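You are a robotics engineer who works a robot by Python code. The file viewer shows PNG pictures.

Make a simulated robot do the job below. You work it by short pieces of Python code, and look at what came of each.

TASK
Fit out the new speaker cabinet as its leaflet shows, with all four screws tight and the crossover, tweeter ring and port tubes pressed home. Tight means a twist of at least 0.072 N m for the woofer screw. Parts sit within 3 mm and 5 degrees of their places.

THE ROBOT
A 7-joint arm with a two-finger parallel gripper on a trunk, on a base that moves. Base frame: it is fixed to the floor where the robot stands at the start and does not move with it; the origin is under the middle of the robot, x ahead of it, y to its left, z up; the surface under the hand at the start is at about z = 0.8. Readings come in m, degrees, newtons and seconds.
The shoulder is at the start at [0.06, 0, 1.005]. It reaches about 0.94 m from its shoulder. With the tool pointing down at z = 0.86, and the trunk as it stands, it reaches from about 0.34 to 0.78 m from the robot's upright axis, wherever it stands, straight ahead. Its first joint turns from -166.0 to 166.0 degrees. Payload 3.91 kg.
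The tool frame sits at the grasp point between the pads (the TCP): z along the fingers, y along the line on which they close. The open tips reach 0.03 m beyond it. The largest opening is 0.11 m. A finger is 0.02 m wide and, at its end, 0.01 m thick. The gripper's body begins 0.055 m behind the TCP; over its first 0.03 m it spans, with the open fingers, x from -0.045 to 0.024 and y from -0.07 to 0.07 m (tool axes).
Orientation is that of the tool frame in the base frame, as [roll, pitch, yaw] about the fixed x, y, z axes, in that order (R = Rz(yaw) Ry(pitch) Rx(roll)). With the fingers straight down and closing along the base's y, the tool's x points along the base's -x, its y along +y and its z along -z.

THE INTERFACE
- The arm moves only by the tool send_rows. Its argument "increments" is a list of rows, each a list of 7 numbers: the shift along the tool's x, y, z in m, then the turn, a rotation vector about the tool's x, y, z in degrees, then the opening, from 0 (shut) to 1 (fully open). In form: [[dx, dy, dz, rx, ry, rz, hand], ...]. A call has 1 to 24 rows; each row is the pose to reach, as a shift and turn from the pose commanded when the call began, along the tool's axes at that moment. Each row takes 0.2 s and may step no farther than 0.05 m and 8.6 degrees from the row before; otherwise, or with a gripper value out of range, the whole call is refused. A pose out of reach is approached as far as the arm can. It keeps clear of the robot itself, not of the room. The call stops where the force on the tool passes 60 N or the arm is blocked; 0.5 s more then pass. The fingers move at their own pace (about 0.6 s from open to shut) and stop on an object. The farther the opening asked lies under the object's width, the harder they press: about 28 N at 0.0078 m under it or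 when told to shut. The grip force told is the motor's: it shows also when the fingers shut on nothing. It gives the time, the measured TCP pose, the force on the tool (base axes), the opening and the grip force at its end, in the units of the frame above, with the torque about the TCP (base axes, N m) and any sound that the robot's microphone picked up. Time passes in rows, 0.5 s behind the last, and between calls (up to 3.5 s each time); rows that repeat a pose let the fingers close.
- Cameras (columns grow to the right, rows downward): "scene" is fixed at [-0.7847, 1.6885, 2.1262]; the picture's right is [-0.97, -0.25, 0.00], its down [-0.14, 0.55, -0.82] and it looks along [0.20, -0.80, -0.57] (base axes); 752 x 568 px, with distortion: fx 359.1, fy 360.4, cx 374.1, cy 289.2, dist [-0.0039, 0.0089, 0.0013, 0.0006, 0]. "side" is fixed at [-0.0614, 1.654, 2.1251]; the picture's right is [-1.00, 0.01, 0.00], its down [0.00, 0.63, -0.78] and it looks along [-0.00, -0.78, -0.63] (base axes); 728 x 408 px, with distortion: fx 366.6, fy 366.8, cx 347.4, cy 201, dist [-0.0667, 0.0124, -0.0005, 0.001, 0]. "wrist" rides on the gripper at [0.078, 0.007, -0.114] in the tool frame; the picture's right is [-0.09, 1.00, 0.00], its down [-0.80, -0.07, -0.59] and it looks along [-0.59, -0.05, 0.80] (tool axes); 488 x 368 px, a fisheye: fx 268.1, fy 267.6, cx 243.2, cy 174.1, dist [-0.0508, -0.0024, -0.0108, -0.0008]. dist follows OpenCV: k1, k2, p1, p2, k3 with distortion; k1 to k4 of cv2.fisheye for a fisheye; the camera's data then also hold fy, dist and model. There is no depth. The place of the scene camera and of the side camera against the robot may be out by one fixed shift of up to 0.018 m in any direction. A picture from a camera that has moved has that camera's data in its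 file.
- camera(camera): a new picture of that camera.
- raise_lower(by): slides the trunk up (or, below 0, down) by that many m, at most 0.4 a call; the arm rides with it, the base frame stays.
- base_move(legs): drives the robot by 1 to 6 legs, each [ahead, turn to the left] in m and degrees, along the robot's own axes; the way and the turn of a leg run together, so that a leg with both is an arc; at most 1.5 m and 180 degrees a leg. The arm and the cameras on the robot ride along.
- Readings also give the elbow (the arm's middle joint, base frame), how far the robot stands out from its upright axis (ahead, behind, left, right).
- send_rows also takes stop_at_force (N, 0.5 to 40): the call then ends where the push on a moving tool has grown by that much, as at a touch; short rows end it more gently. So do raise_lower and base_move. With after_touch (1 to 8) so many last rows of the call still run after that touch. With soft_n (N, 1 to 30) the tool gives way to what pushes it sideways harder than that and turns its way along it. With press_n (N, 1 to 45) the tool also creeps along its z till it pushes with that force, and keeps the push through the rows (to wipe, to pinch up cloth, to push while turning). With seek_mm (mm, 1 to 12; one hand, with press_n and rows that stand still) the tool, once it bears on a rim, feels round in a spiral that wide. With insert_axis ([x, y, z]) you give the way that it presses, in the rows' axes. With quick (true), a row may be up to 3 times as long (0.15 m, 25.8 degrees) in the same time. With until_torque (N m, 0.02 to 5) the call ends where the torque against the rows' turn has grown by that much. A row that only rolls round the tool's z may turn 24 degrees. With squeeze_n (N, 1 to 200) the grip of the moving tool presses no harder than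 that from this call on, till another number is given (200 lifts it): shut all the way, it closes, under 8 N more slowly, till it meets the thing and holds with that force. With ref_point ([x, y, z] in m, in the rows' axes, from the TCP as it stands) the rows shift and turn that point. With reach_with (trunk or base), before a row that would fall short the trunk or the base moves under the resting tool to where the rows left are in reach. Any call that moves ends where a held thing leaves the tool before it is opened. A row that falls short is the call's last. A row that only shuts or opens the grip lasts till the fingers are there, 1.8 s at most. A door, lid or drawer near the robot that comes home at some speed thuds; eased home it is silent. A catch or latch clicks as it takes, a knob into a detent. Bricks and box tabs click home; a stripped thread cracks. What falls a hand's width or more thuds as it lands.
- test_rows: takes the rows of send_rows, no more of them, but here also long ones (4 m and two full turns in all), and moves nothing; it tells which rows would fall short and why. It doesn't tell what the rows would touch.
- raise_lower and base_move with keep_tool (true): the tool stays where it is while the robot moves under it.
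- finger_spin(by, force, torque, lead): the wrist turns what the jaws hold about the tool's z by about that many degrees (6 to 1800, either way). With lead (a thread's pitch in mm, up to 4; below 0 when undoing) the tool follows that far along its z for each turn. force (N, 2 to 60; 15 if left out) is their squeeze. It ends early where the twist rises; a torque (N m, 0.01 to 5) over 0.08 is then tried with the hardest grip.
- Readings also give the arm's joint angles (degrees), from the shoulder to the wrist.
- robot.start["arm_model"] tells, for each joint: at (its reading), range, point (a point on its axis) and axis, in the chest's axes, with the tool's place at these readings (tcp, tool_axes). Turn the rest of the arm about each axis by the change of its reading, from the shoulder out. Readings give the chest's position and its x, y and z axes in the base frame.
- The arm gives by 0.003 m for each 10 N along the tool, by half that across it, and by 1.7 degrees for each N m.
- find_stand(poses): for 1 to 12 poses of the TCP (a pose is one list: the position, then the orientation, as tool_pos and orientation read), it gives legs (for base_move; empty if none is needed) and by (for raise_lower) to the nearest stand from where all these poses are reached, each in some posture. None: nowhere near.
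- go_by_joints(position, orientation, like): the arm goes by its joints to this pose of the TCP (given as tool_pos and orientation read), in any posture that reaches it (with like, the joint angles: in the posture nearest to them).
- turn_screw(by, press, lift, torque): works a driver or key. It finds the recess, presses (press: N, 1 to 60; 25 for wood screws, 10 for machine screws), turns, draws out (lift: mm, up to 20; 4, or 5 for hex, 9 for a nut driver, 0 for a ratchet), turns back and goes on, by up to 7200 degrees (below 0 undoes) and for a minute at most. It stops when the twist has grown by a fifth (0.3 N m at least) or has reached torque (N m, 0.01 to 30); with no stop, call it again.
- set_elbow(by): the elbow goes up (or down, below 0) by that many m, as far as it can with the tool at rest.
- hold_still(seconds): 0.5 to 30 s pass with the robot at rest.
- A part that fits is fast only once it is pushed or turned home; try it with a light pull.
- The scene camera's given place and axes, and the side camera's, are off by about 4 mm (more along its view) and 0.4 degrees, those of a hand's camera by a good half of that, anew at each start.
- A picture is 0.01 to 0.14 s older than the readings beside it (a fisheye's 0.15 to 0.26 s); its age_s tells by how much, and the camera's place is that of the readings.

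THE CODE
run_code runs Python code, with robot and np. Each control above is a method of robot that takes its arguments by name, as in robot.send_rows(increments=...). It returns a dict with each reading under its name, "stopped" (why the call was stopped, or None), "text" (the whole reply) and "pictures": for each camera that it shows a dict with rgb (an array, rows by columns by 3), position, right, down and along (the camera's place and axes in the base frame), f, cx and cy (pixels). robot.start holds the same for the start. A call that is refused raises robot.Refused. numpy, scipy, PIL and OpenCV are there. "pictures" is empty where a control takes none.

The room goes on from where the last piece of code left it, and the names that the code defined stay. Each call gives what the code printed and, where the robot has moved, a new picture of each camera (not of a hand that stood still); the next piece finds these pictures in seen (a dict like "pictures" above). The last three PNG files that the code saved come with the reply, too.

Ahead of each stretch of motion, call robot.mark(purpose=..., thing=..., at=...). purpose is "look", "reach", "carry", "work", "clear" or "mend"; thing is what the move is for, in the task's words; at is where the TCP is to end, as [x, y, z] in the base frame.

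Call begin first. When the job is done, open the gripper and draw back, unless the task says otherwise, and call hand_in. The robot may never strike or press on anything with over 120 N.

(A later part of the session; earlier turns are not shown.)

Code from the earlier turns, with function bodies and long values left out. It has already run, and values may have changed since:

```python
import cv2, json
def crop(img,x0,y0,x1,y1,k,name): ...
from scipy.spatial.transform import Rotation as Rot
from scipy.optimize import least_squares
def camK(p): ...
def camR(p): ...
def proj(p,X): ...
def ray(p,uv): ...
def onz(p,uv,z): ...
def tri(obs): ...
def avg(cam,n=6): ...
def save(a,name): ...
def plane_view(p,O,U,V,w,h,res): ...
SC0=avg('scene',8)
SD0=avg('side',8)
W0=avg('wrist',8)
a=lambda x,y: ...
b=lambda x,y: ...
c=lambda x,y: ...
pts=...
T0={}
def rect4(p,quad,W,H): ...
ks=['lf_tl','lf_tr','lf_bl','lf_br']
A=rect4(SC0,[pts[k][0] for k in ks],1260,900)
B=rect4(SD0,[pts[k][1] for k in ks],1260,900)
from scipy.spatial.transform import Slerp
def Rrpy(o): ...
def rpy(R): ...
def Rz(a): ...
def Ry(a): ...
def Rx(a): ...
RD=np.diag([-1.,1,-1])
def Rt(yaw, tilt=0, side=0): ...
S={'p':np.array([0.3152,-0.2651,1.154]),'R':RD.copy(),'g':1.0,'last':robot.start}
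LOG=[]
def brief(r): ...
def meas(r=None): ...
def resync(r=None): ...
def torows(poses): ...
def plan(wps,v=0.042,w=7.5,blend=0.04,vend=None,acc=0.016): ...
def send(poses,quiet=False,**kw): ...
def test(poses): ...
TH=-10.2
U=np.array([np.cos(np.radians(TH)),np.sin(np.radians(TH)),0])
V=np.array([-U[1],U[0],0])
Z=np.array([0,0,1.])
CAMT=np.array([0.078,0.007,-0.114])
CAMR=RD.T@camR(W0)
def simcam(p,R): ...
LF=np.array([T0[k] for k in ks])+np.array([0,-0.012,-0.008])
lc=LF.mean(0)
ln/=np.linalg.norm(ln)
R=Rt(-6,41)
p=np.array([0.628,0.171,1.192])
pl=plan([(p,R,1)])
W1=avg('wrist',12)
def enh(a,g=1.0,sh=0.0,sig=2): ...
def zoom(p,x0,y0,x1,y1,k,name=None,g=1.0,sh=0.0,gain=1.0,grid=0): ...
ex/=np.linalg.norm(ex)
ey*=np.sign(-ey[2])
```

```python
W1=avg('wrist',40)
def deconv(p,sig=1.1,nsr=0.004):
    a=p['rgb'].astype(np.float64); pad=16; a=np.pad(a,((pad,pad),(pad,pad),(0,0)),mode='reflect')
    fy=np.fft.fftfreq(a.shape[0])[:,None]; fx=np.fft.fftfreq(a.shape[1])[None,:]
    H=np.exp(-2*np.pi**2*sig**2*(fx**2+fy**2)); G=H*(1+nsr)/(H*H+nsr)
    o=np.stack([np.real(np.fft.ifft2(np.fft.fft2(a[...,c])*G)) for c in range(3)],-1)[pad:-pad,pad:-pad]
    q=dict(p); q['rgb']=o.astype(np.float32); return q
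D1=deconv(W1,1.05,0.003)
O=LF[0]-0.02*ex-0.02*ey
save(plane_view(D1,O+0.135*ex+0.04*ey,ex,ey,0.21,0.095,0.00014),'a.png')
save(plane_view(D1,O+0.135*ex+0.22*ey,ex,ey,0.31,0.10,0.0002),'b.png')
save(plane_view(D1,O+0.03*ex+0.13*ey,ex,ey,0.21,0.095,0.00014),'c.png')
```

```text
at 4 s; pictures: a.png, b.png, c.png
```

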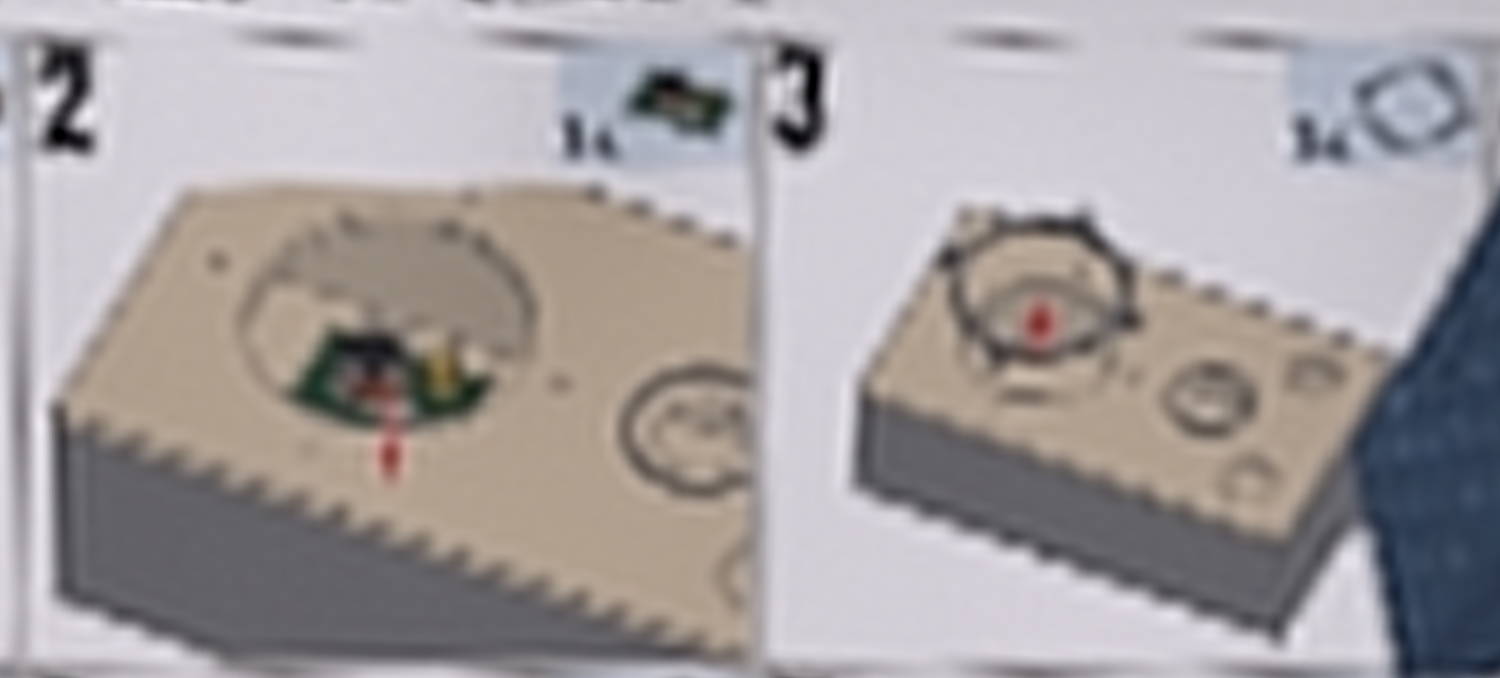

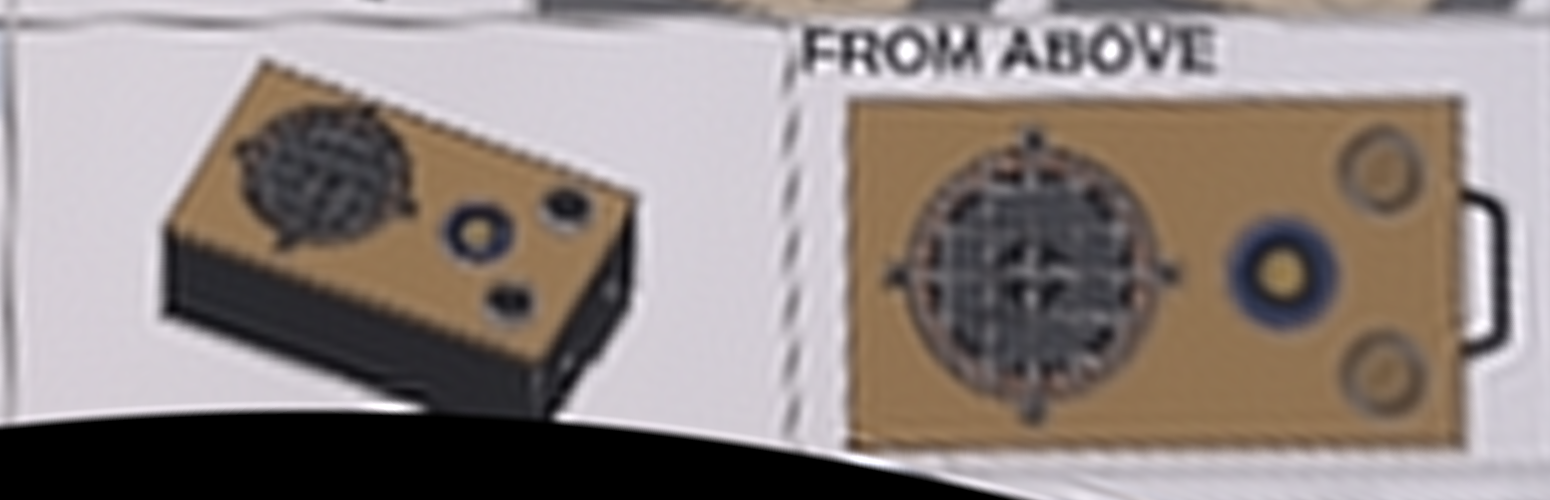

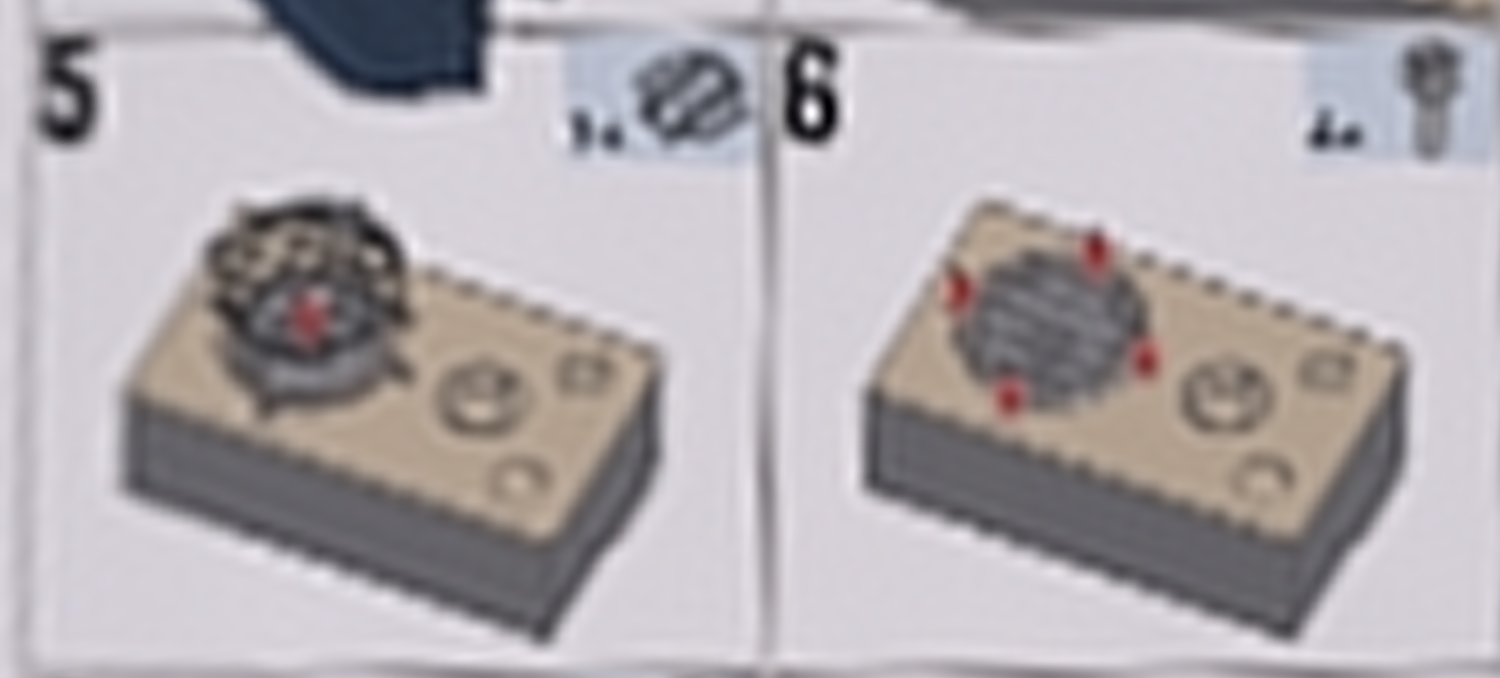

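```python
R=Rt(TH+5,-19); cam=np.array([0.535,0.268,1.175]); p=cam-R@CAMT; print(p)
Hc=np.array([0.542,0.272,0.94])
print(proj(simcam(p,R),[Hc,Hc+.1*U,Hc-.1*U,Hc+.1*V,Hc-.1*V,Hc-.17*V,Hc-0.13*Z]).round())
pl=plan([(p,R,1)]); r=test(pl)
robot.mark(purpose='look',thing='crossover seat in the cabinet',at=p.tolist())
r=send(pl)
W2=avg('wrist',40); D2=deconv(W2,1.05,0.003)
zoom(D2,0,0,488,230,3,'a.png',g=0.8)
zoom(D2,150,10,340,200,6,'b.png',g=0.6)
```

```text
[0.5709 0.2577 1.0418]
[[257. 100.]
 [255. 206.]
 [257.  -5.]
 [363. 106.]
 [148. 103.]
 [ 88. 109.]
 [255.  97.]]
10 rows: every row is in reach
time_s: 6.1 | tool_pos: [0.5724, 0.2596, 1.0422] | orientation: [-180.0, -18.9, 174.8] | force: [-0.5, 0.4, -0.5] | torque: [0.02, -0.02, 0.0] | opening: 0.1101 | finger_force: 0.2 | joint angles: [-17.3, 41.8, 12.5, 59.4, 1.8, 95.3, 33.0] | joints allow a turn about the tool's z of: [150.0, -230.0] | robot x, y, heading: [0.0021, -0.0002, -0.2]
  cmd [0.5709 0.2577 1.0418] err [1.5495 1.8916 0.3834]
at 6 s; pictures: scene, wrist, side, a.png, b.png
```

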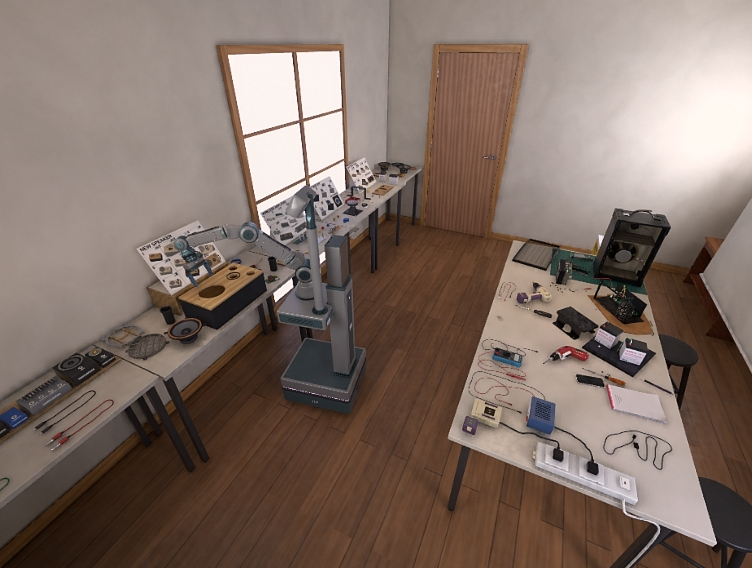

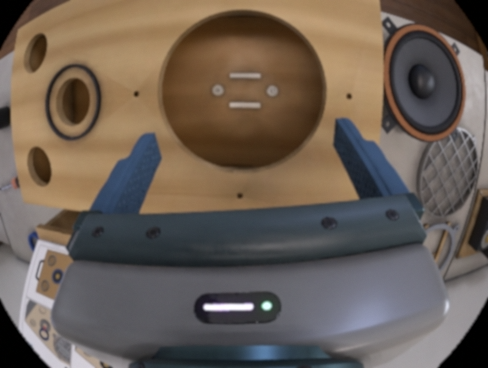

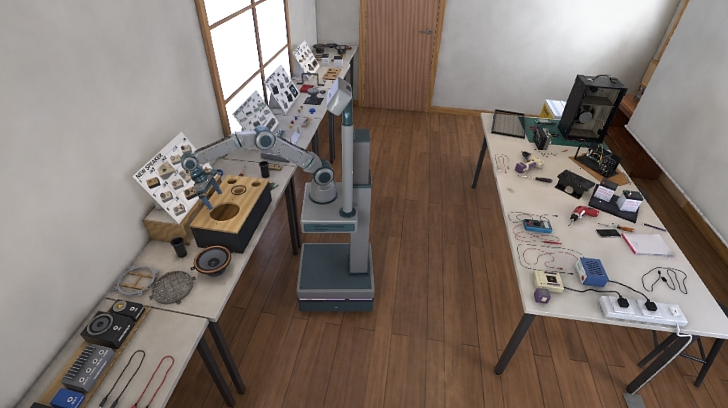

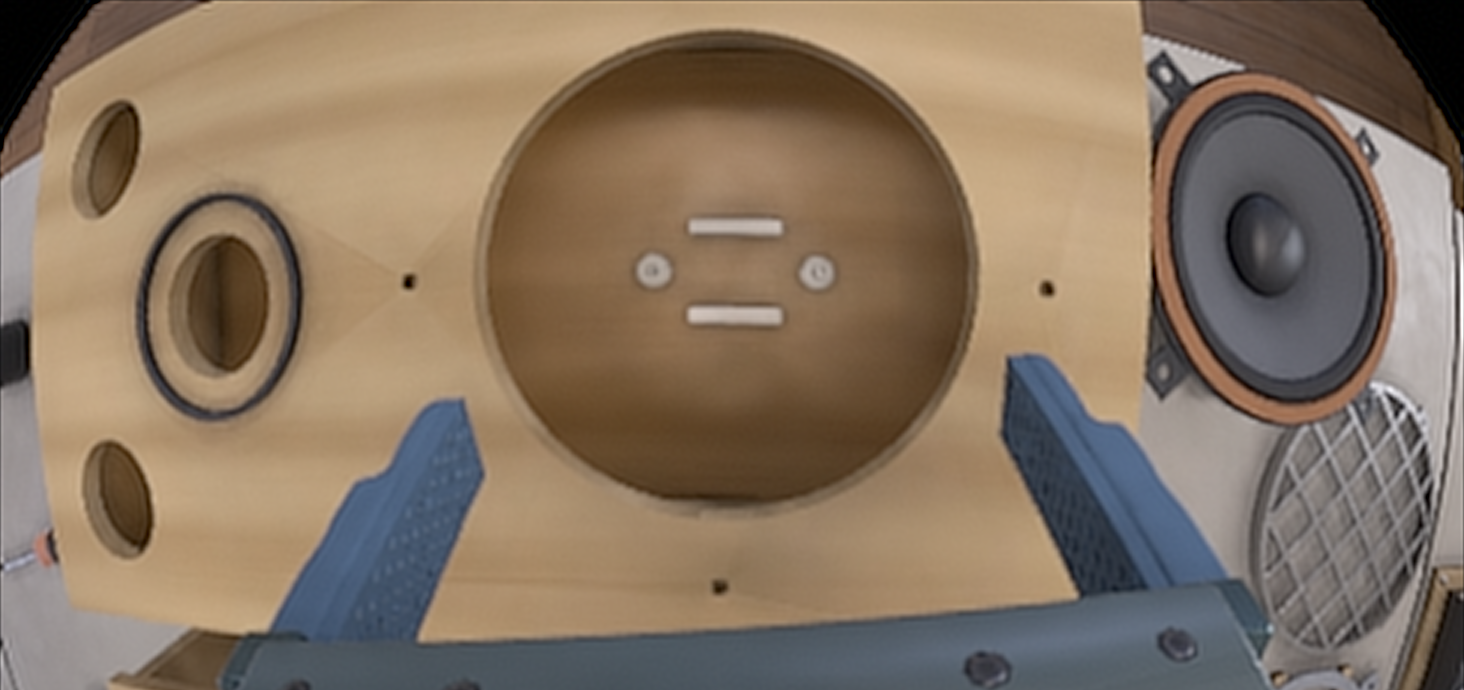

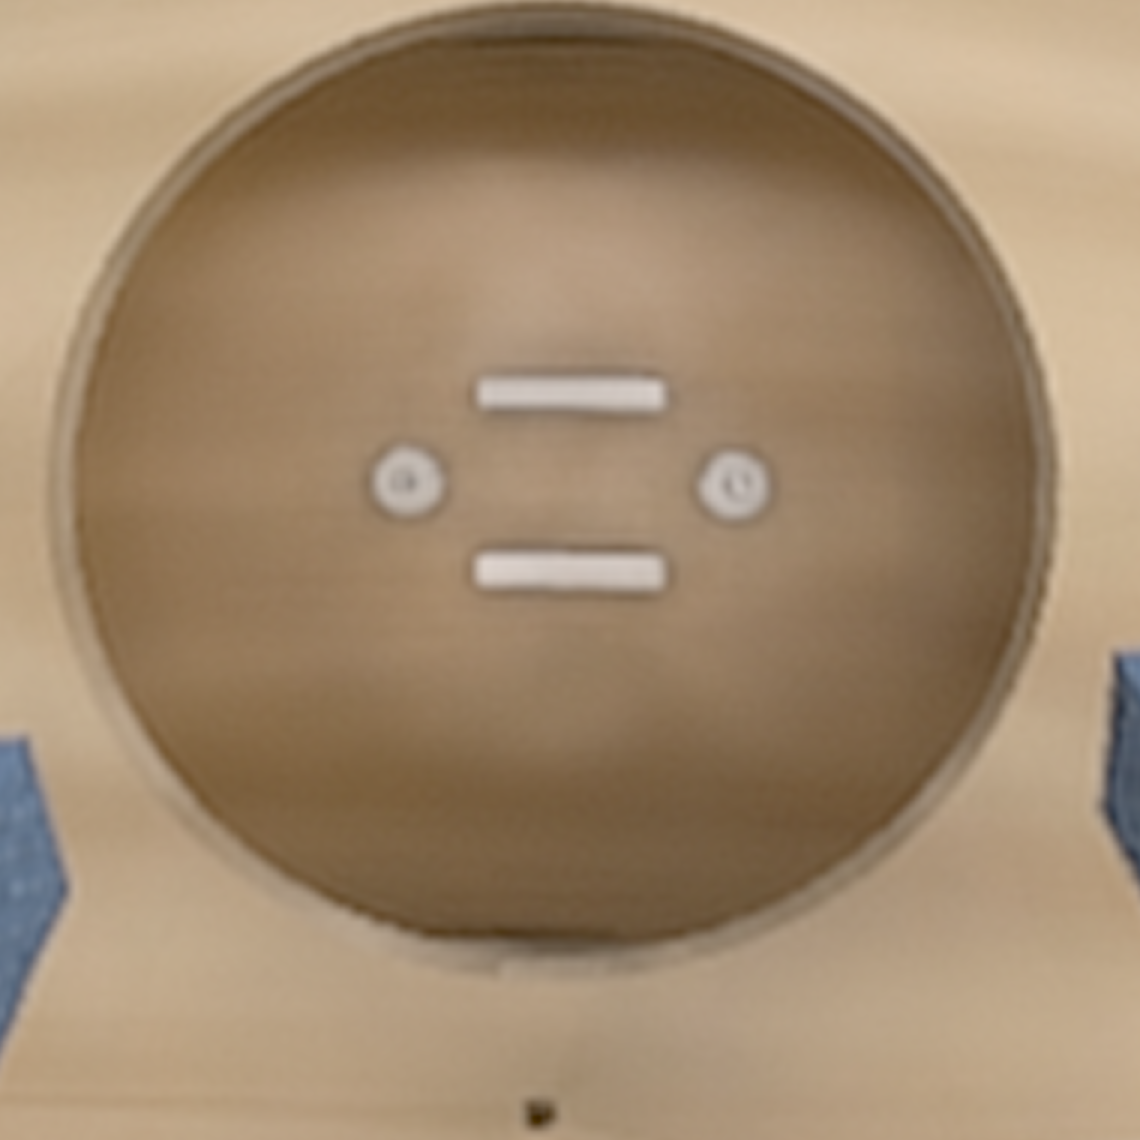

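```python
AM=robot.start['arm_model']
def fk(q,chest=None,axes=None,links=False):
    T=np.eye(4); pts_=[]
    for i in range(7):
        ax=np.array(AM['axis'][i]); ax=ax/np.linalg.norm(ax); pt=np.array(AM['point'][i]); Rm=Rot.from_rotvec(ax*np.radians(q[i]-AM['at'][i])).as_matrix()
        pts_.append(T[:3,:3]@pt+T[:3,3])
        M=np.eye(4); M[:3,:3]=Rm; M[:3,3]=pt-Rm@pt; T=T@M
    p=T[:3,:3]@np.array(AM['tcp'])+T[:3,3]; R=T[:3,:3]@np.array(AM['tool_axes']).T
    if chest is not None:
        A=np.array(axes).T; p=A@p+chest; R=A@R; pts_=[A@x+chest for x in pts_]
    return (p,R,pts_) if links else (p,R)
def fkr(r): return fk(r['joint angles'],np.array(r['chest position']),r['chest axes'])
p_,R_=fkr(r); print(p_,rpy(R_),r['tool_pos'],r['chest position'],r['chest axes'],r['stands out'])
for w,rr in ((W0,robot.start),(W2,r)):
    pp,RR=meas(rr); print('mount',RR.T@(w['position']-pp),Rot.from_matrix(CAMR.T@RR.T@camR(w)).as_rotvec(degrees=True))
TC=simcam(np.zeros(3),np.eye(3))
def onplane(p,uv,P0,n):
    d=ray(p,uv); t=((np.array(P0)-p['position'])@n)/(d@n); return p['position']+d*t[:,None]
z3=lambda x,y:((x+.5)/3-.5,(y+.5)/3-.5)
print('bar ends',onz(TC,[z3(247,634),z3(1240,580),z3(740,630)],-0.055))
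print('tips',onz(TC,[z3(463,399),z3(1007,356),z3(430,403),z3(1040,354)],0.03))
print('tips far',onz(TC,[z3(484,475),z3(1002,432)],0.03))
z6=lambda x,y:(150+(x+.5)/6-.5,10+(y+.5)/6-.5)
for z in (0.935,0.94,0.945):
    h=onz(W2,[z3(409,281),z3(1047,289),z3(719,587)],z); print(z,h,np.linalg.norm(h[0]-h[1]))
for z in (0.815,0.825,0.835):
    h=onz(W2,[z6(406,481),z6(736,486)],z); print(z,h,h.mean(0),np.linalg.norm(h[0]-h[1]))
D0=deconv(W0,1.05,0.006)
zoom(D0,370,60,488,230,7,'a.png',g=0.8)
zoom(D0,185,45,355,195,7,'b.png',g=0.7)
zoom(D2,0,0,488,368,3,'c.png',g=0.7)
```

```text
[0.5722 0.2588 1.0435] [-179.99302912990413, -18.710645406991933, 174.7575659419463] [0.5724, 0.2596, 1.0422] [0.0002, 0.0004, 1.0053] [[1.0, 0.0, 0.0001], [0.0, 1.0, -0.0001], [-0.0001, 0.0001, 1.0]] [0.7, 0.25, 0.329, 0.258]
mount [ 0.0763  0.0048 -0.1154] [-0.0996  0.0071  0.0052]
mount [ 0.0763  0.0046 -0.1166] [-0.2629 -0.2549  0.109 ]
bar ends [[ 0.0229 -0.0573 -0.055 ]
 [ 0.0211  0.0617 -0.055 ]
 [ 0.021   0.003  -0.055 ]]
tips [[ 0.0092 -0.0553  0.03  ]
 [ 0.0094  0.0577  0.03  ]
 [ 0.0093 -0.0631  0.03  ]
 [ 0.0097  0.0651  0.03  ]]
tips far [[-0.01   -0.0554  0.03  ]
 [-0.0088  0.0581  0.03  ]]
0.935 [[0.5163 0.1584 0.935 ]
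 [0.5547 0.3572 0.935 ]
 [0.6351 0.2384 0.935 ]] 0.2025196310268084
0.94 [[0.5168 0.1607 0.94  ]
 [0.5544 0.3554 0.94  ]
 [0.6331 0.239  0.94  ]] 0.19833879636481822
0.945 [[0.5172 0.1629 0.945 ]
 [0.5541 0.3535 0.945 ]
 [0.6311 0.2396 0.945 ]] 0.19415796170282787
0.815 [[0.5284 0.222  0.815 ]
 [0.5424 0.2945 0.815 ]] [0.5354 0.2583 0.815 ] 0.0737990851209977
0.825 [[0.5287 0.2233 0.825 ]
 [0.5423 0.2938 0.825 ]] [0.5355 0.2585 0.825 ] 0.07176156206409551
0.835 [[0.529  0.2245 0.835 ]
 [0.5422 0.293  0.835 ]] [0.5356 0.2588 0.835 ] 0.06972403900719329
at 6 s; pictures: a.png, b.png, c.png
```

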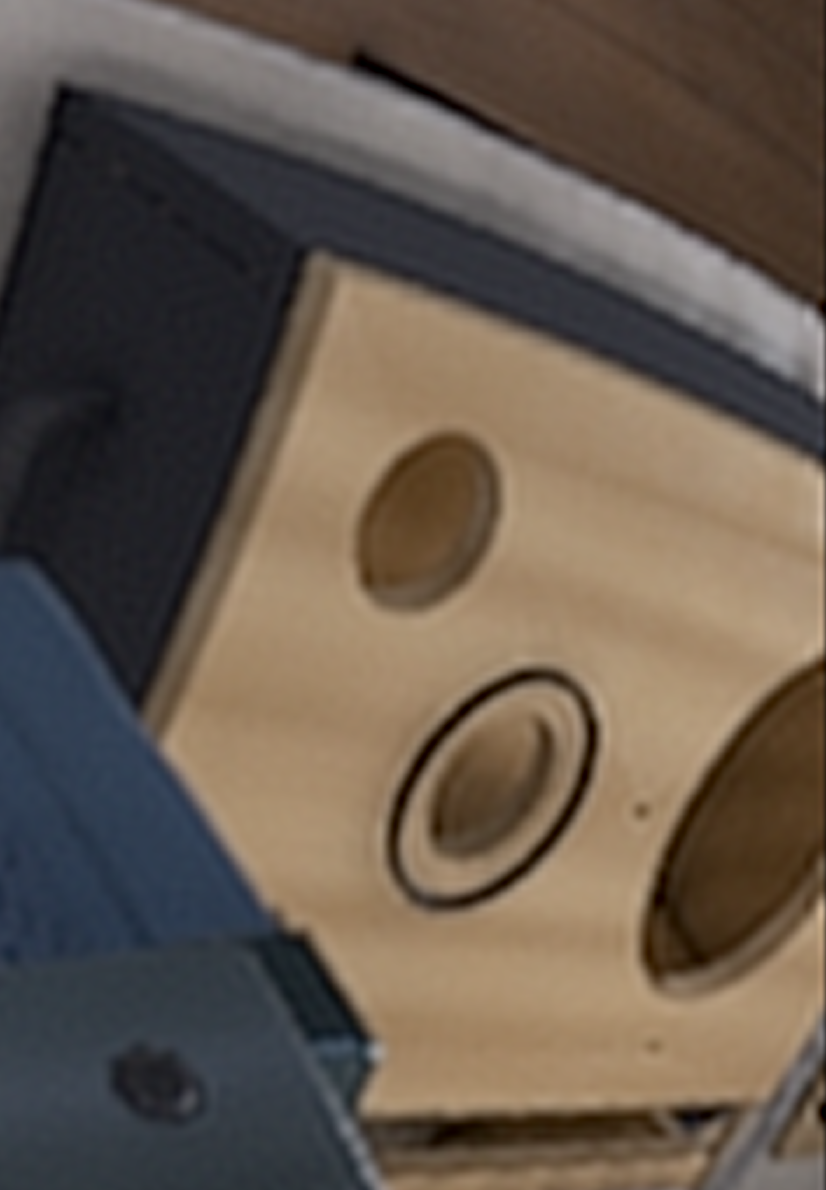

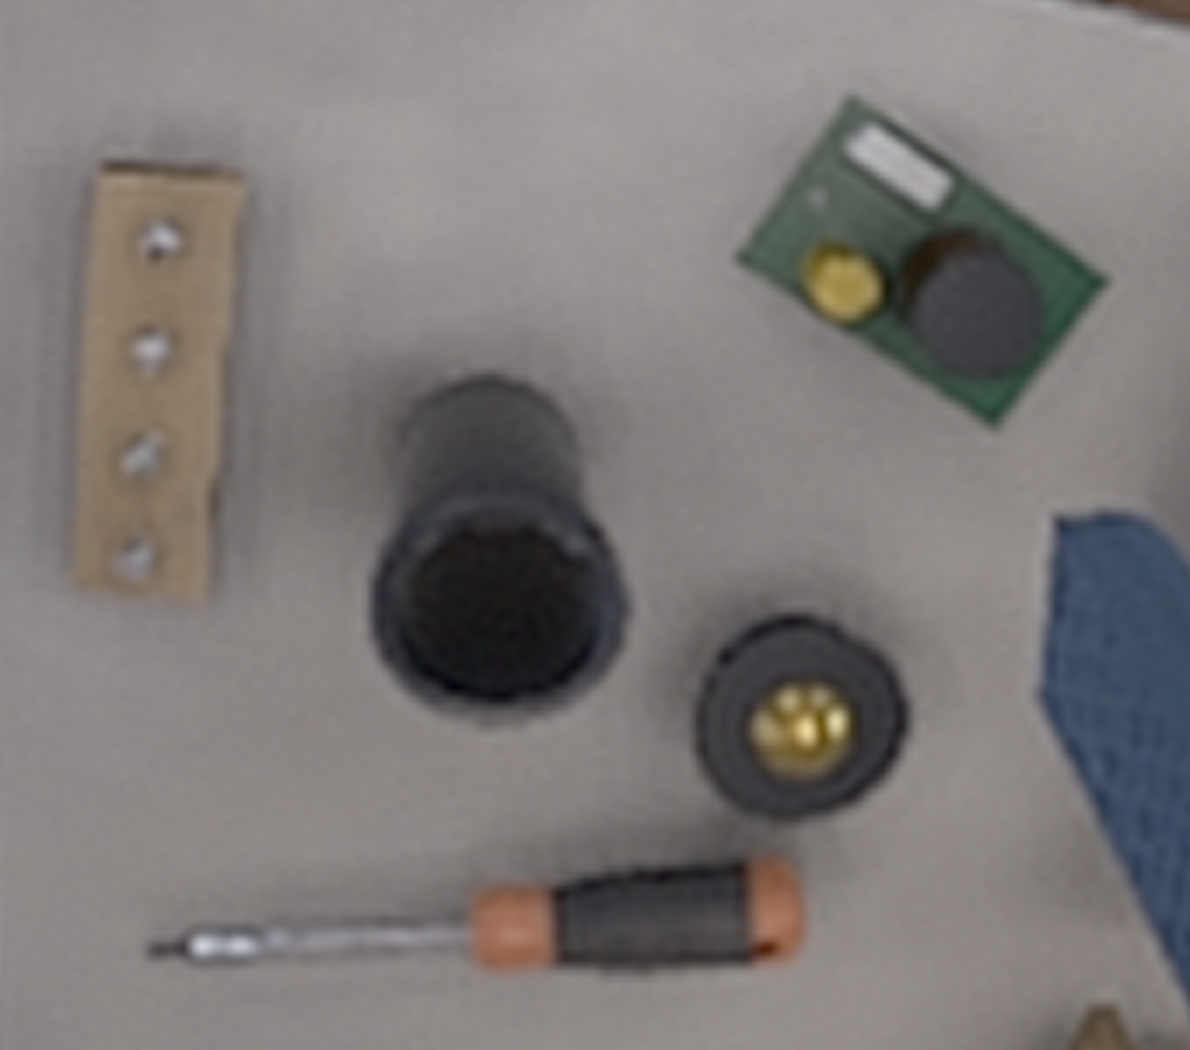

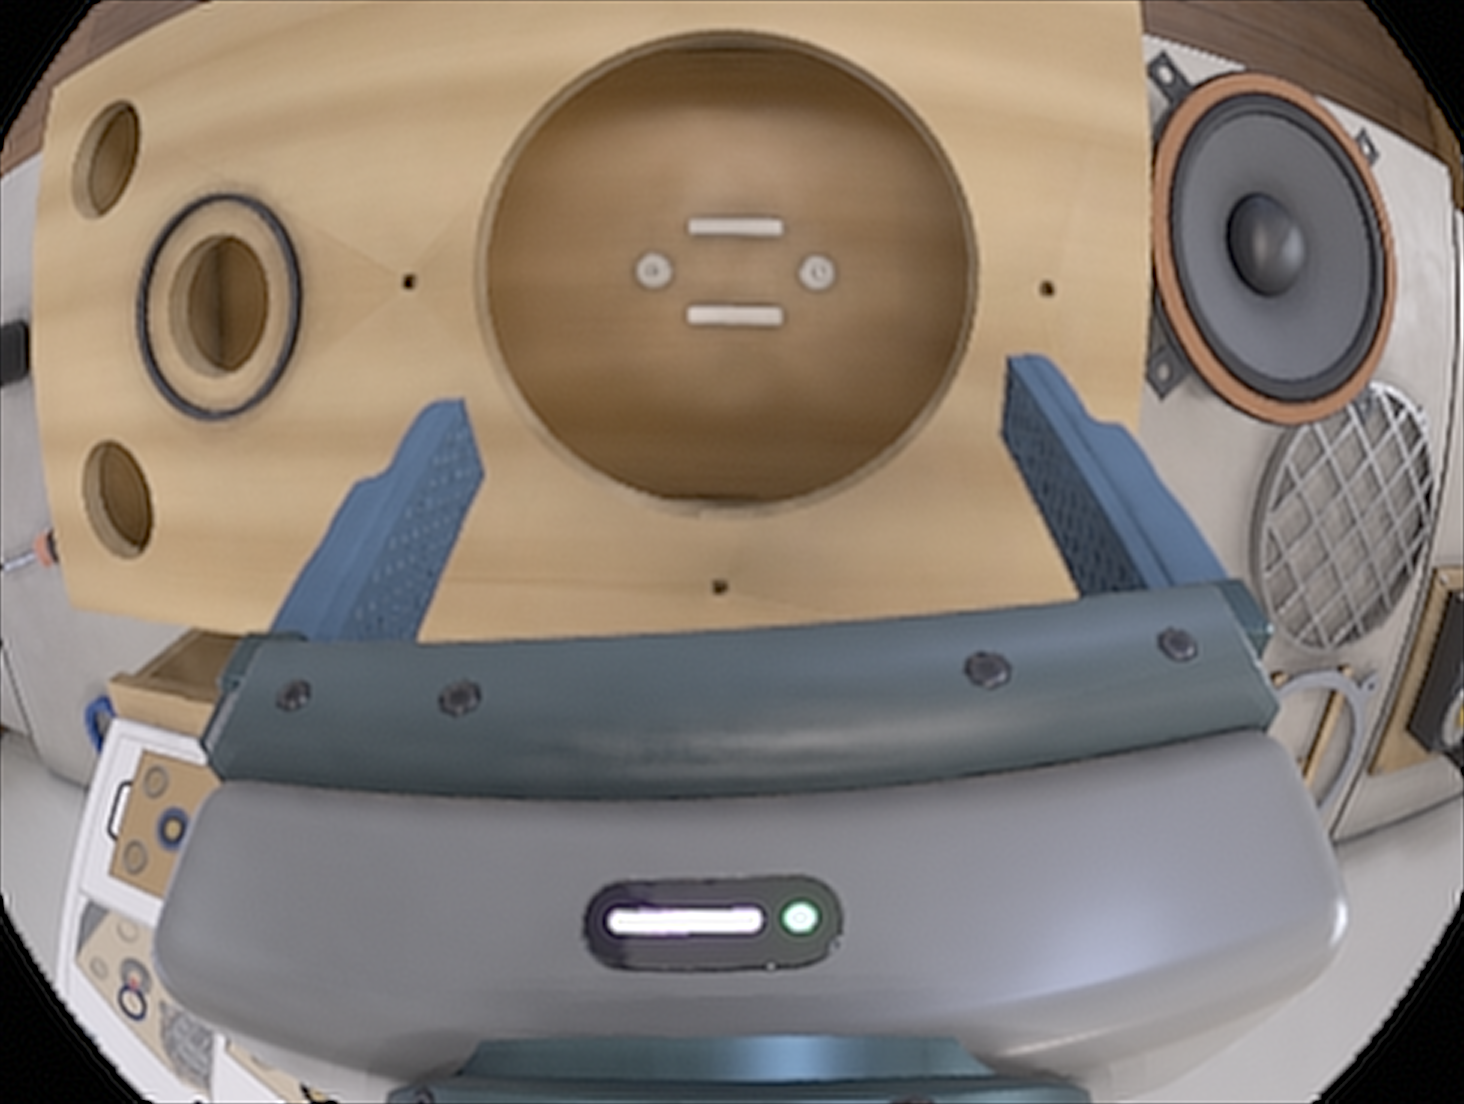

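```python
CAMT=RD.T@(W0['position']-np.array([0.3152,-0.2651,1.1538])); print(CAMT)
def toolof(w):
    R=camR(w)@CAMR.T; return w['position']-R@CAMT,R
for w in (W0,W1,W2):
    p_,R_=toolof(w); print(p_,np.round(rpy(R_),2))
print(S['p'],rpy(S['R']))
for i in range(3):
    rr=robot.camera(camera='wrist'); print(rr['pictures']['wrist']['position'],rr['text'][:200])
```

```text
[ 0.0764  0.0056 -0.1153]
[ 0.3152 -0.2651  1.1538] [180.   0. 180.]
[0.6307 0.1707 1.1907] [-179.96   41.08  173.84]
[0.5733 0.2579 1.0435] [-179.76  -18.65  174.55]
[0.5709 0.2577 1.0418] [180.0, -19.0, 174.8]
[0.5385 0.2673 1.1772] taken
[0.5385 0.2673 1.1772] taken
[0.5385 0.2673 1.1772] taken
at 6 s; pictures: none, as the robot has not moved
```

```python
from scipy.ndimage import map_coordinates, gaussian_filter1d
def samp(p,X,ch=None):
    q=proj(p,X.reshape(-1,3)); a=p['rgb'].astype(np.float32)
    g=a.mean(2) if ch is None else (a@np.array(ch,np.float32))
    v=map_coordinates(g,[q[:,1],q[:,0]],order=3,mode='nearest')
    ok=(q[:,0]>1)&(q[:,1]>1)&(q[:,0]<a.shape[1]-2)&(q[:,1]<a.shape[0]-2)
    return v.reshape(X.shape[:-1]),ok.reshape(X.shape[:-1])
def fitcirc(p,c,r,pol=0,win=0.004,arcs=None,ch=None,n=120,it=3,mode='edge',fixr=False,ax=None,verbose=True,minq=0.25):
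    """pol>0: brighter outward. mode 'dark'/'bright': ridge. arcs in degrees in base frame"""
    c=np.array(c,float); e1,e2=(np.array([1.,0,0]),np.array([0,1.,0])) if ax is None else ax
    an=np.arange(n)*360/n
    if arcs: an=np.array([a_ for a_ in an if any((a_-lo)%360<=(hi-lo) for lo,hi in arcs)])
    d=np.cos(np.radians(an))[:,None]*e1+np.sin(np.radians(an))[:,None]*e2
    for k in range(it):
        ts=np.linspace(-win,win,81); X=c+d[:,None,:]*(r+ts)[None,:,None]
        v,ok=samp(p,X,ch)
        if mode=='edge':
            g=np.gradient(v,axis=1); g=np.abs(g) if pol==0 else g*pol
        else: g=(v-v.min(1,keepdims=True)) if mode=='bright' else (v.max(1,keepdims=True)-v)
        j=g.argmax(1); q=g.max(1); good=ok.all(1)&(j>1)&(j<79); good&=q>minq*np.median(q[good])
        Pp=X[np.arange(len(an)),j][good]; xy=np.stack([(Pp-c)@e1,(Pp-c)@e2],1)
        f=lambda x:(np.hypot(xy[:,0]-x[0],xy[:,1]-x[1])-(r if fixr else x[2]))*1000
        so=least_squares(f,[0,0,r],loss='cauchy',f_scale=0.4,x_scale=0.001)
        c=c+so.x[0]*e1+so.x[1]*e2; r=r if fixr else so.x[2]; win=max(win*0.75,min(win,0.002))
    if verbose: print('circ',c,'r %.4f'%r,'n',good.sum(),'mad %.2f'%np.median(np.abs(so.fun)))
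    return c,r,Pp
def top(p,c,half,res=None,name=None,g=1.0,marks=(),circs=(),gain=1.0,grid=0.01):
    """top view, +x up, +y left, centred at c"""
    res=res or 2*half/1000; c=np.array(c,float); O=c+np.array([half,half,0])
    a=np.ascontiguousarray(enh(plane_view(p,O,[0,-1,0],[-1,0,0],2*half,2*half,res)*gain,g)).astype(np.uint8)
    px=lambda X:(int(round((O[1]-X[1])/res-.5)),int(round((O[0]-X[0])/res-.5)))
    for X in marks: cv2.drawMarker(a,px(onz(p,proj(p,X),c[2])[0]),(255,0,0),cv2.MARKER_CROSS,12,1)
    for X,r_ in circs:
        for t in np.radians(np.arange(0,360,6)):
            cv2.circle(a,px(onz(p,proj(p,np.array(X)+r_*np.array([np.cos(t),np.sin(t),0])),c[2])[0]),1,(0,255,0),-1)
    if grid:
        for x in np.arange(np.ceil((c[0]-half)/grid),np.floor((c[0]+half)/grid)+1)*grid:
            y_=px([x,0])[1]; cv2.line(a,(0,y_),(8,y_),(255,255,0),1); cv2.putText(a,'%.3f'%x,(10,y_+4),0,0.4,(255,255,0),1)
        for y in np.arange(np.ceil((c[1]-half)/grid),np.floor((c[1]+half)/grid)+1)*grid:
            x_=px([0,y])[0]; cv2.line(a,(x_,0),(x_,8),(255,255,0),1); cv2.putText(a,'%.3f'%y,(x_-20,22),0,0.4,(255,255,0),1)
    if name: save(a,name)
    return a
def blob(p,uv,rad=4,dark=True,ch=None):
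    a=p['rgb'].astype(np.float64); g=a.mean(2) if ch is None else a@np.array(ch); u,v=uv
    x0,y0=int(round(u)),int(round(v)); yy,xx=np.mgrid[y0-rad:y0+rad+1,x0-rad:x0+rad+1]; gg=g[yy,xx]
    f=lambda q:(q[0]+q[1]*(xx-u)+q[2]*(yy-v)+q[3]*np.exp(-((xx-q[4])**2+(yy-q[5])**2)/(2*q[6]**2))-gg).ravel()
    so=least_squares(f,[np.median(gg),0,0,(gg.min() if dark else gg.max())-np.median(gg),u,v,1.5]); return so.x[4:6]
z7=lambda x,y:(370+(x+.5)/7-.5,60+(y+.5)/7-.5)
print(tri([(W0,blob(W0,z7(642,810),3)),(W2,blob(W2,z3(409,281)))]))
print(tri([(W0,blob(W0,z7(654,1045),3)),(W2,blob(W2,z3(719,587)))]))
print(tri([(W0,z7(332,261)),(W2,z3(55,90))]))
top(D2,[0.51,0.19,0.94],0.23,name='a.png',grid=0.05)
top(D0,[0.50,0.10,0.94],0.15,name='b.png',grid=0.05)
```

```text
(array([0.5163, 0.1672, 0.9527]), [[-0.5, 0.8], [0.7, -2.2]])
(array([0.6257, 0.2417, 0.9529]), [[-0.3, 0.9], [0.7, -2.5]])
(array([ 0.3573, -0.0131,  0.9492]), [[-0.8, 1.2], [0.5, -1.6]])
at 6 s; pictures: a.png, b.png
```

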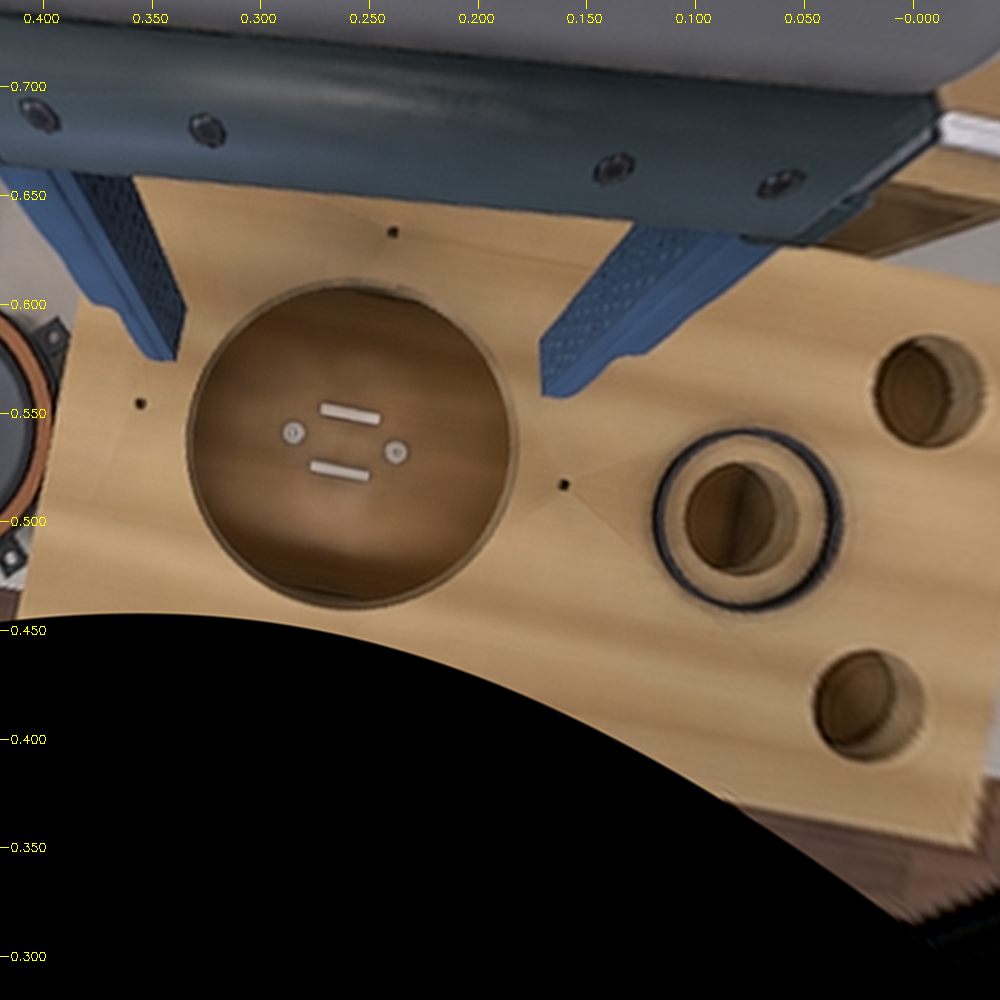

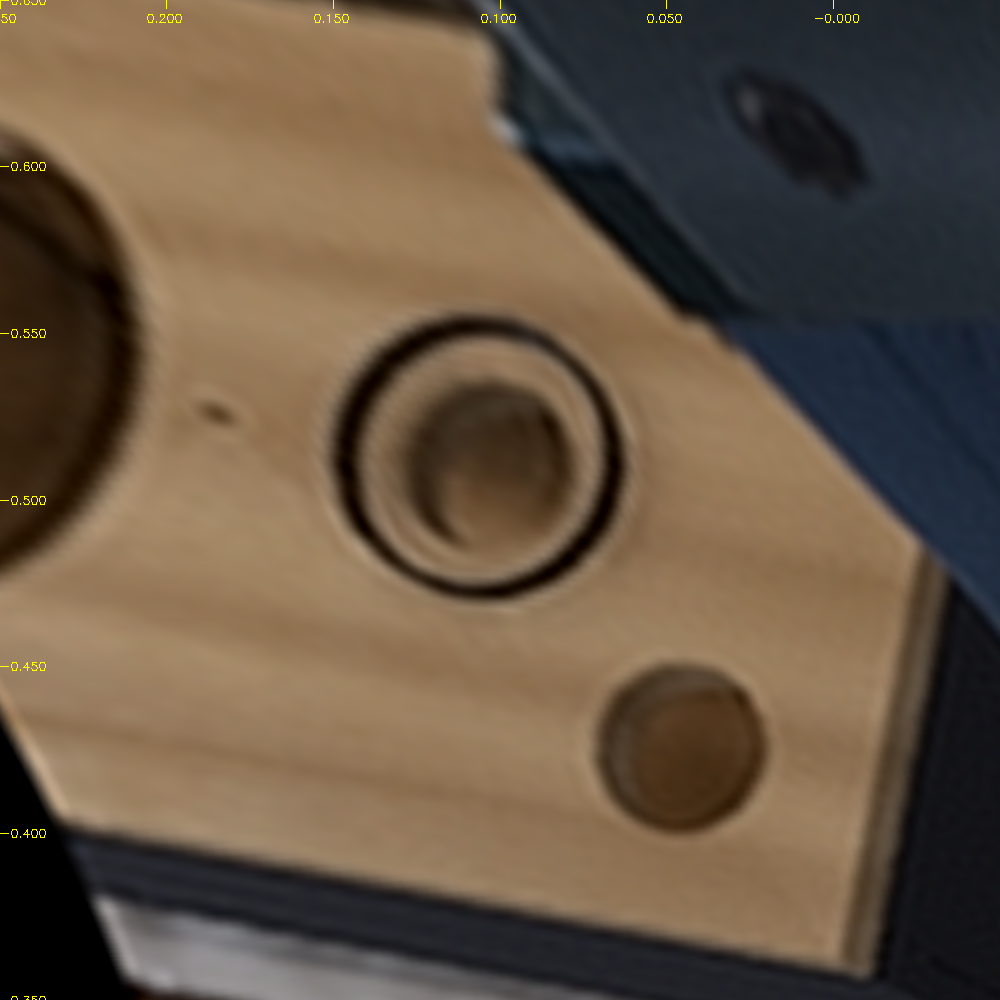

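```python
zb=lambda x,y:(185+(x+.5)/7-.5,45+(y+.5)/7-.5)
cs=onz(W0,[zb(850,93),zb(1111,281),zb(995,431),zb(737,259)],0.803); print(cs,cs.mean(0),[np.linalg.norm(cs[i]-cs[(i+1)%4]) for i in range(4)])
h=onz(W0,[blob(W0,zb(818,196),3,dark=False)],0.803)[0]; print(h,np.linalg.norm(h-cs.mean(0)))
d=(cs[1]+cs[2]-cs[0]-cs[3]); print('long axis',np.degrees(np.arctan2(d[1],d[0])))
for z in (0.82,0.83,0.84,0.85): print(z,onz(W0,[zb(976,313)],z)-cs.mean(0))
top(D0,[0.39,-0.135,0.803],0.06,name='a.png',g=0.6)
zoom(SC0,255,265,290,290,24,'b.png',g=0.7)
zoom(SD0,250,155,290,195,24,'c.png',g=0.7)
# table height from the cabinet's bottom corner
print(onz(W0,[z7(57,87)],0.8),onz(W0,[z7(332,261)],0.95))
```

```text
[[ 0.337  -0.1565  0.803 ]
 [ 0.3895 -0.0831  0.803 ]
 [ 0.434  -0.1152  0.803 ]
 [ 0.382  -0.1872  0.803 ]] [ 0.3856 -0.1355  0.803 ] [np.float64(0.09027726043733181), np.float64(0.0547982428548088), np.float64(0.08883667220379972), np.float64(0.05444207797362142)]
[ 0.3661 -0.1655  0.803 ] 0.035836292029425544
long axis 54.33132841740092
0.82 [[0.0074 0.0085 0.017 ]]
0.83 [[0.004  0.0056 0.027 ]]
0.84 [[0.0006 0.0026 0.037 ]]
0.85 [[-0.0029 -0.0003  0.047 ]]
[[ 0.3611 -0.0076  0.8   ]] [[ 0.355  -0.0123  0.95  ]]
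at 6 s; pictures: a.png, b.png, c.png
```

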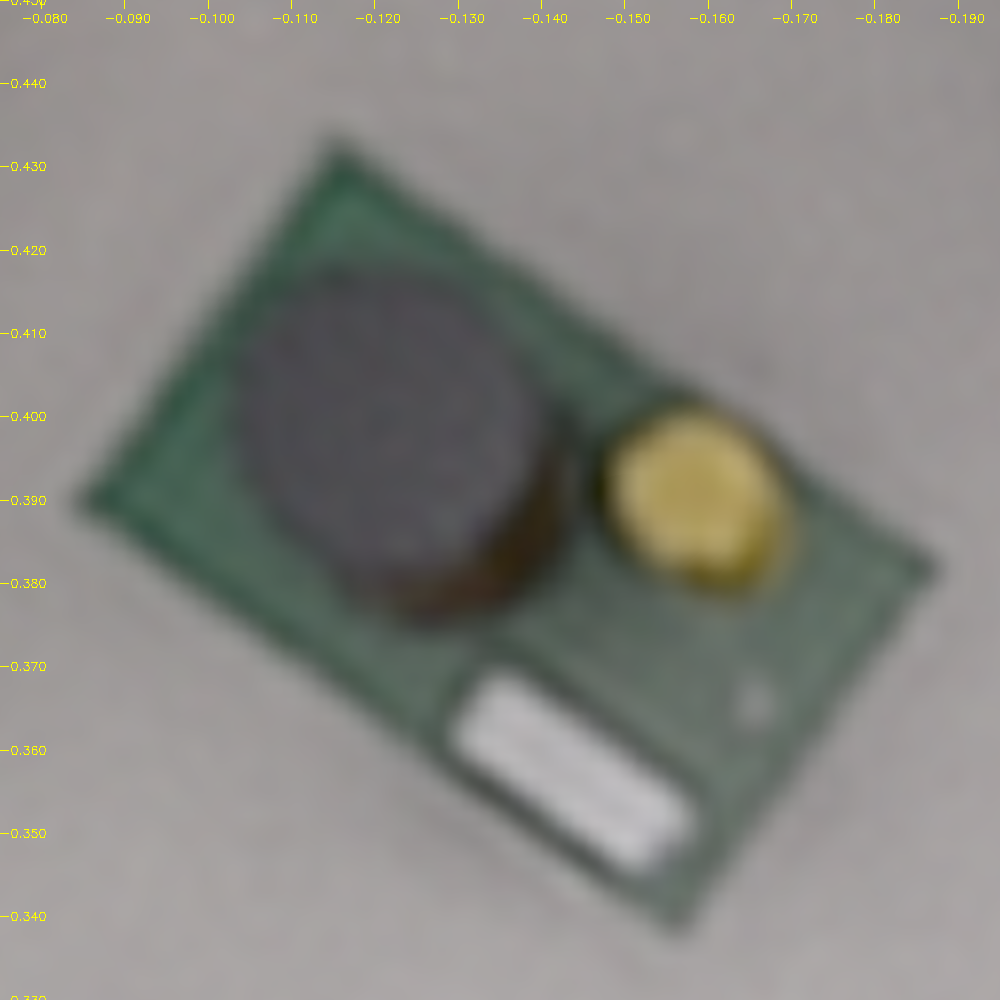

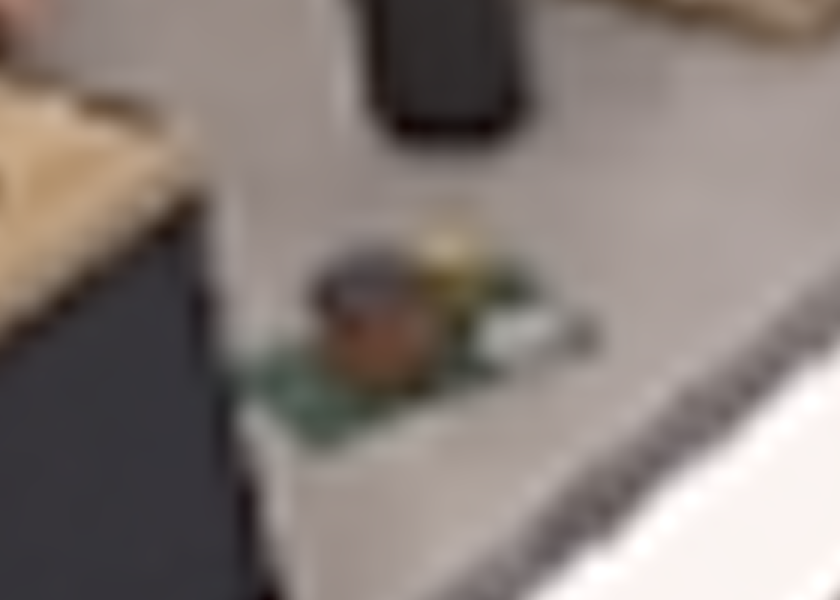

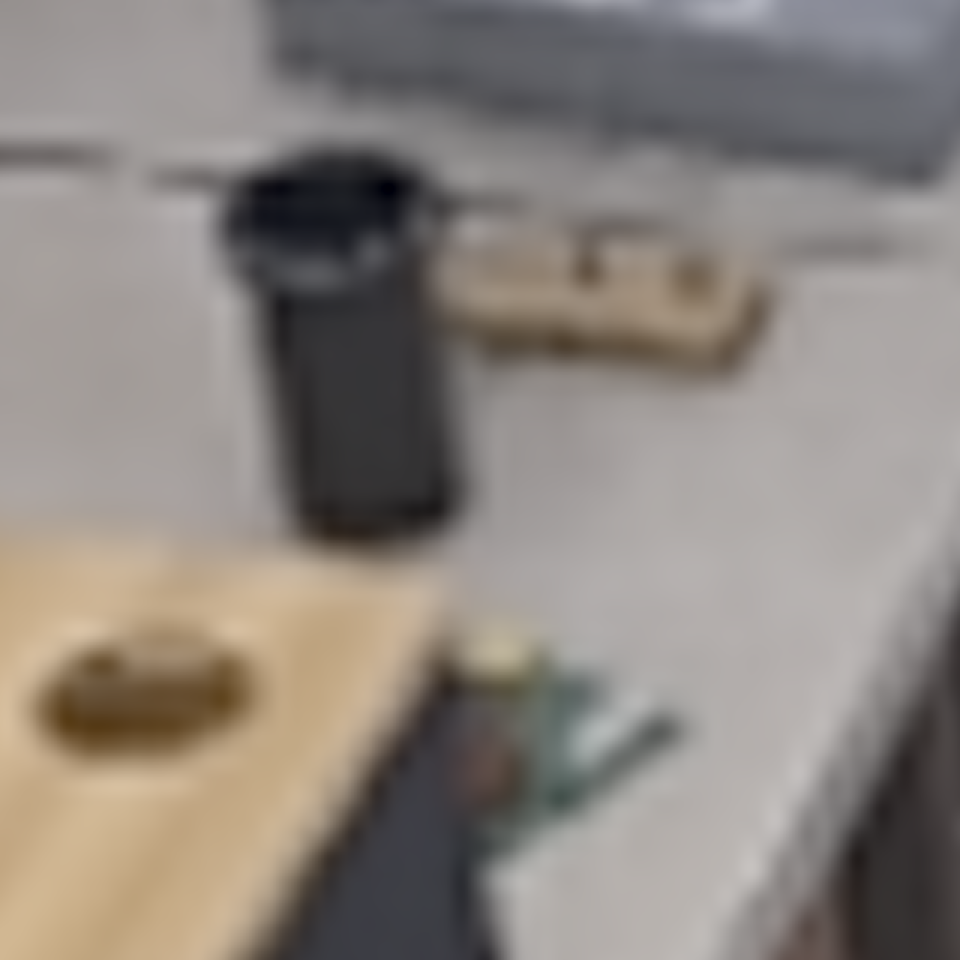

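```python
TC=simcam(np.zeros(3),np.eye(3))
for xx in (0.018,0.021,0.024,0.028):
    print(xx); print(onplane(TC,[z3(247,634),z3(1240,580),z3(740,630),z3(205,745),z3(1278,712),z3(225,782),z3(1262,732),z3(740,796),z3(155,950),z3(1346,910),z3(740,1040)],[xx,0,0],np.array([1.,0,0])))
SC2=avg('scene',10); SD2=avg('side',10)
zoom(SC2,165,225,225,295,14,'a.png',g=0.7)
zoom(SD2,170,145,235,220,14,'b.png',g=0.7)
zoom(SD0,255,78,305,150,14,'c.png',g=0.7)
```

```text
0.018
[[ 0.018  -0.0626 -0.0527]
 [ 0.018   0.0618 -0.0547]
 [ 0.018   0.0015 -0.0549]
 [ 0.018  -0.0601 -0.0717]
 [ 0.018   0.0565 -0.0751]
 [ 0.018  -0.0543 -0.0765]
 [ 0.018   0.0532 -0.077 ]
 [ 0.018   0.0013 -0.0759]
 [ 0.018  -0.0558 -0.0993]
 [ 0.018   0.0547 -0.0996]
 [ 0.018   0.0012 -0.0988]]
0.021
[[ 0.021  -0.0591 -0.056 ]
 [ 0.021   0.0589 -0.0578]
 [ 0.021   0.0017 -0.058 ]
 [ 0.021  -0.0567 -0.0739]
 [ 0.021   0.0539 -0.0771]
 [ 0.021  -0.0512 -0.0785]
 [ 0.021   0.0508 -0.079 ]
 [ 0.021   0.0015 -0.0779]
 [ 0.021  -0.0526 -0.1001]
 [ 0.021   0.0521 -0.1004]
 [ 0.021   0.0014 -0.0996]]
0.024
[[ 0.024  -0.0556 -0.0592]
 [ 0.024   0.056  -0.061 ]
 [ 0.024   0.0019 -0.0611]
 [ 0.024  -0.0533 -0.0762]
 [ 0.024   0.0513 -0.0792]
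 [ 0.024  -0.0481 -0.0805]
 [ 0.024   0.0483 -0.081 ]
 [ 0.024   0.0018 -0.0799]
 [ 0.024  -0.0495 -0.101 ]
 [ 0.024   0.0496 -0.1012]
 [ 0.024   0.0016 -0.1005]]
0.028
[[ 0.028  -0.0509 -0.0635]
 [ 0.028   0.0521 -0.0651]
 [ 0.028   0.0022 -0.0652]
 [ 0.028  -0.0488 -0.0792]
 [ 0.028   0.0478 -0.082 ]
 [ 0.028  -0.044  -0.0832]
 [ 0.028   0.0451 -0.0836]
 [ 0.028   0.002  -0.0826]
 [ 0.028  -0.0453 -0.1021]
 [ 0.028   0.0463 -0.1023]
 [ 0.028   0.0019 -0.1016]]
at 6 s; pictures: a.png, b.png, c.png
```

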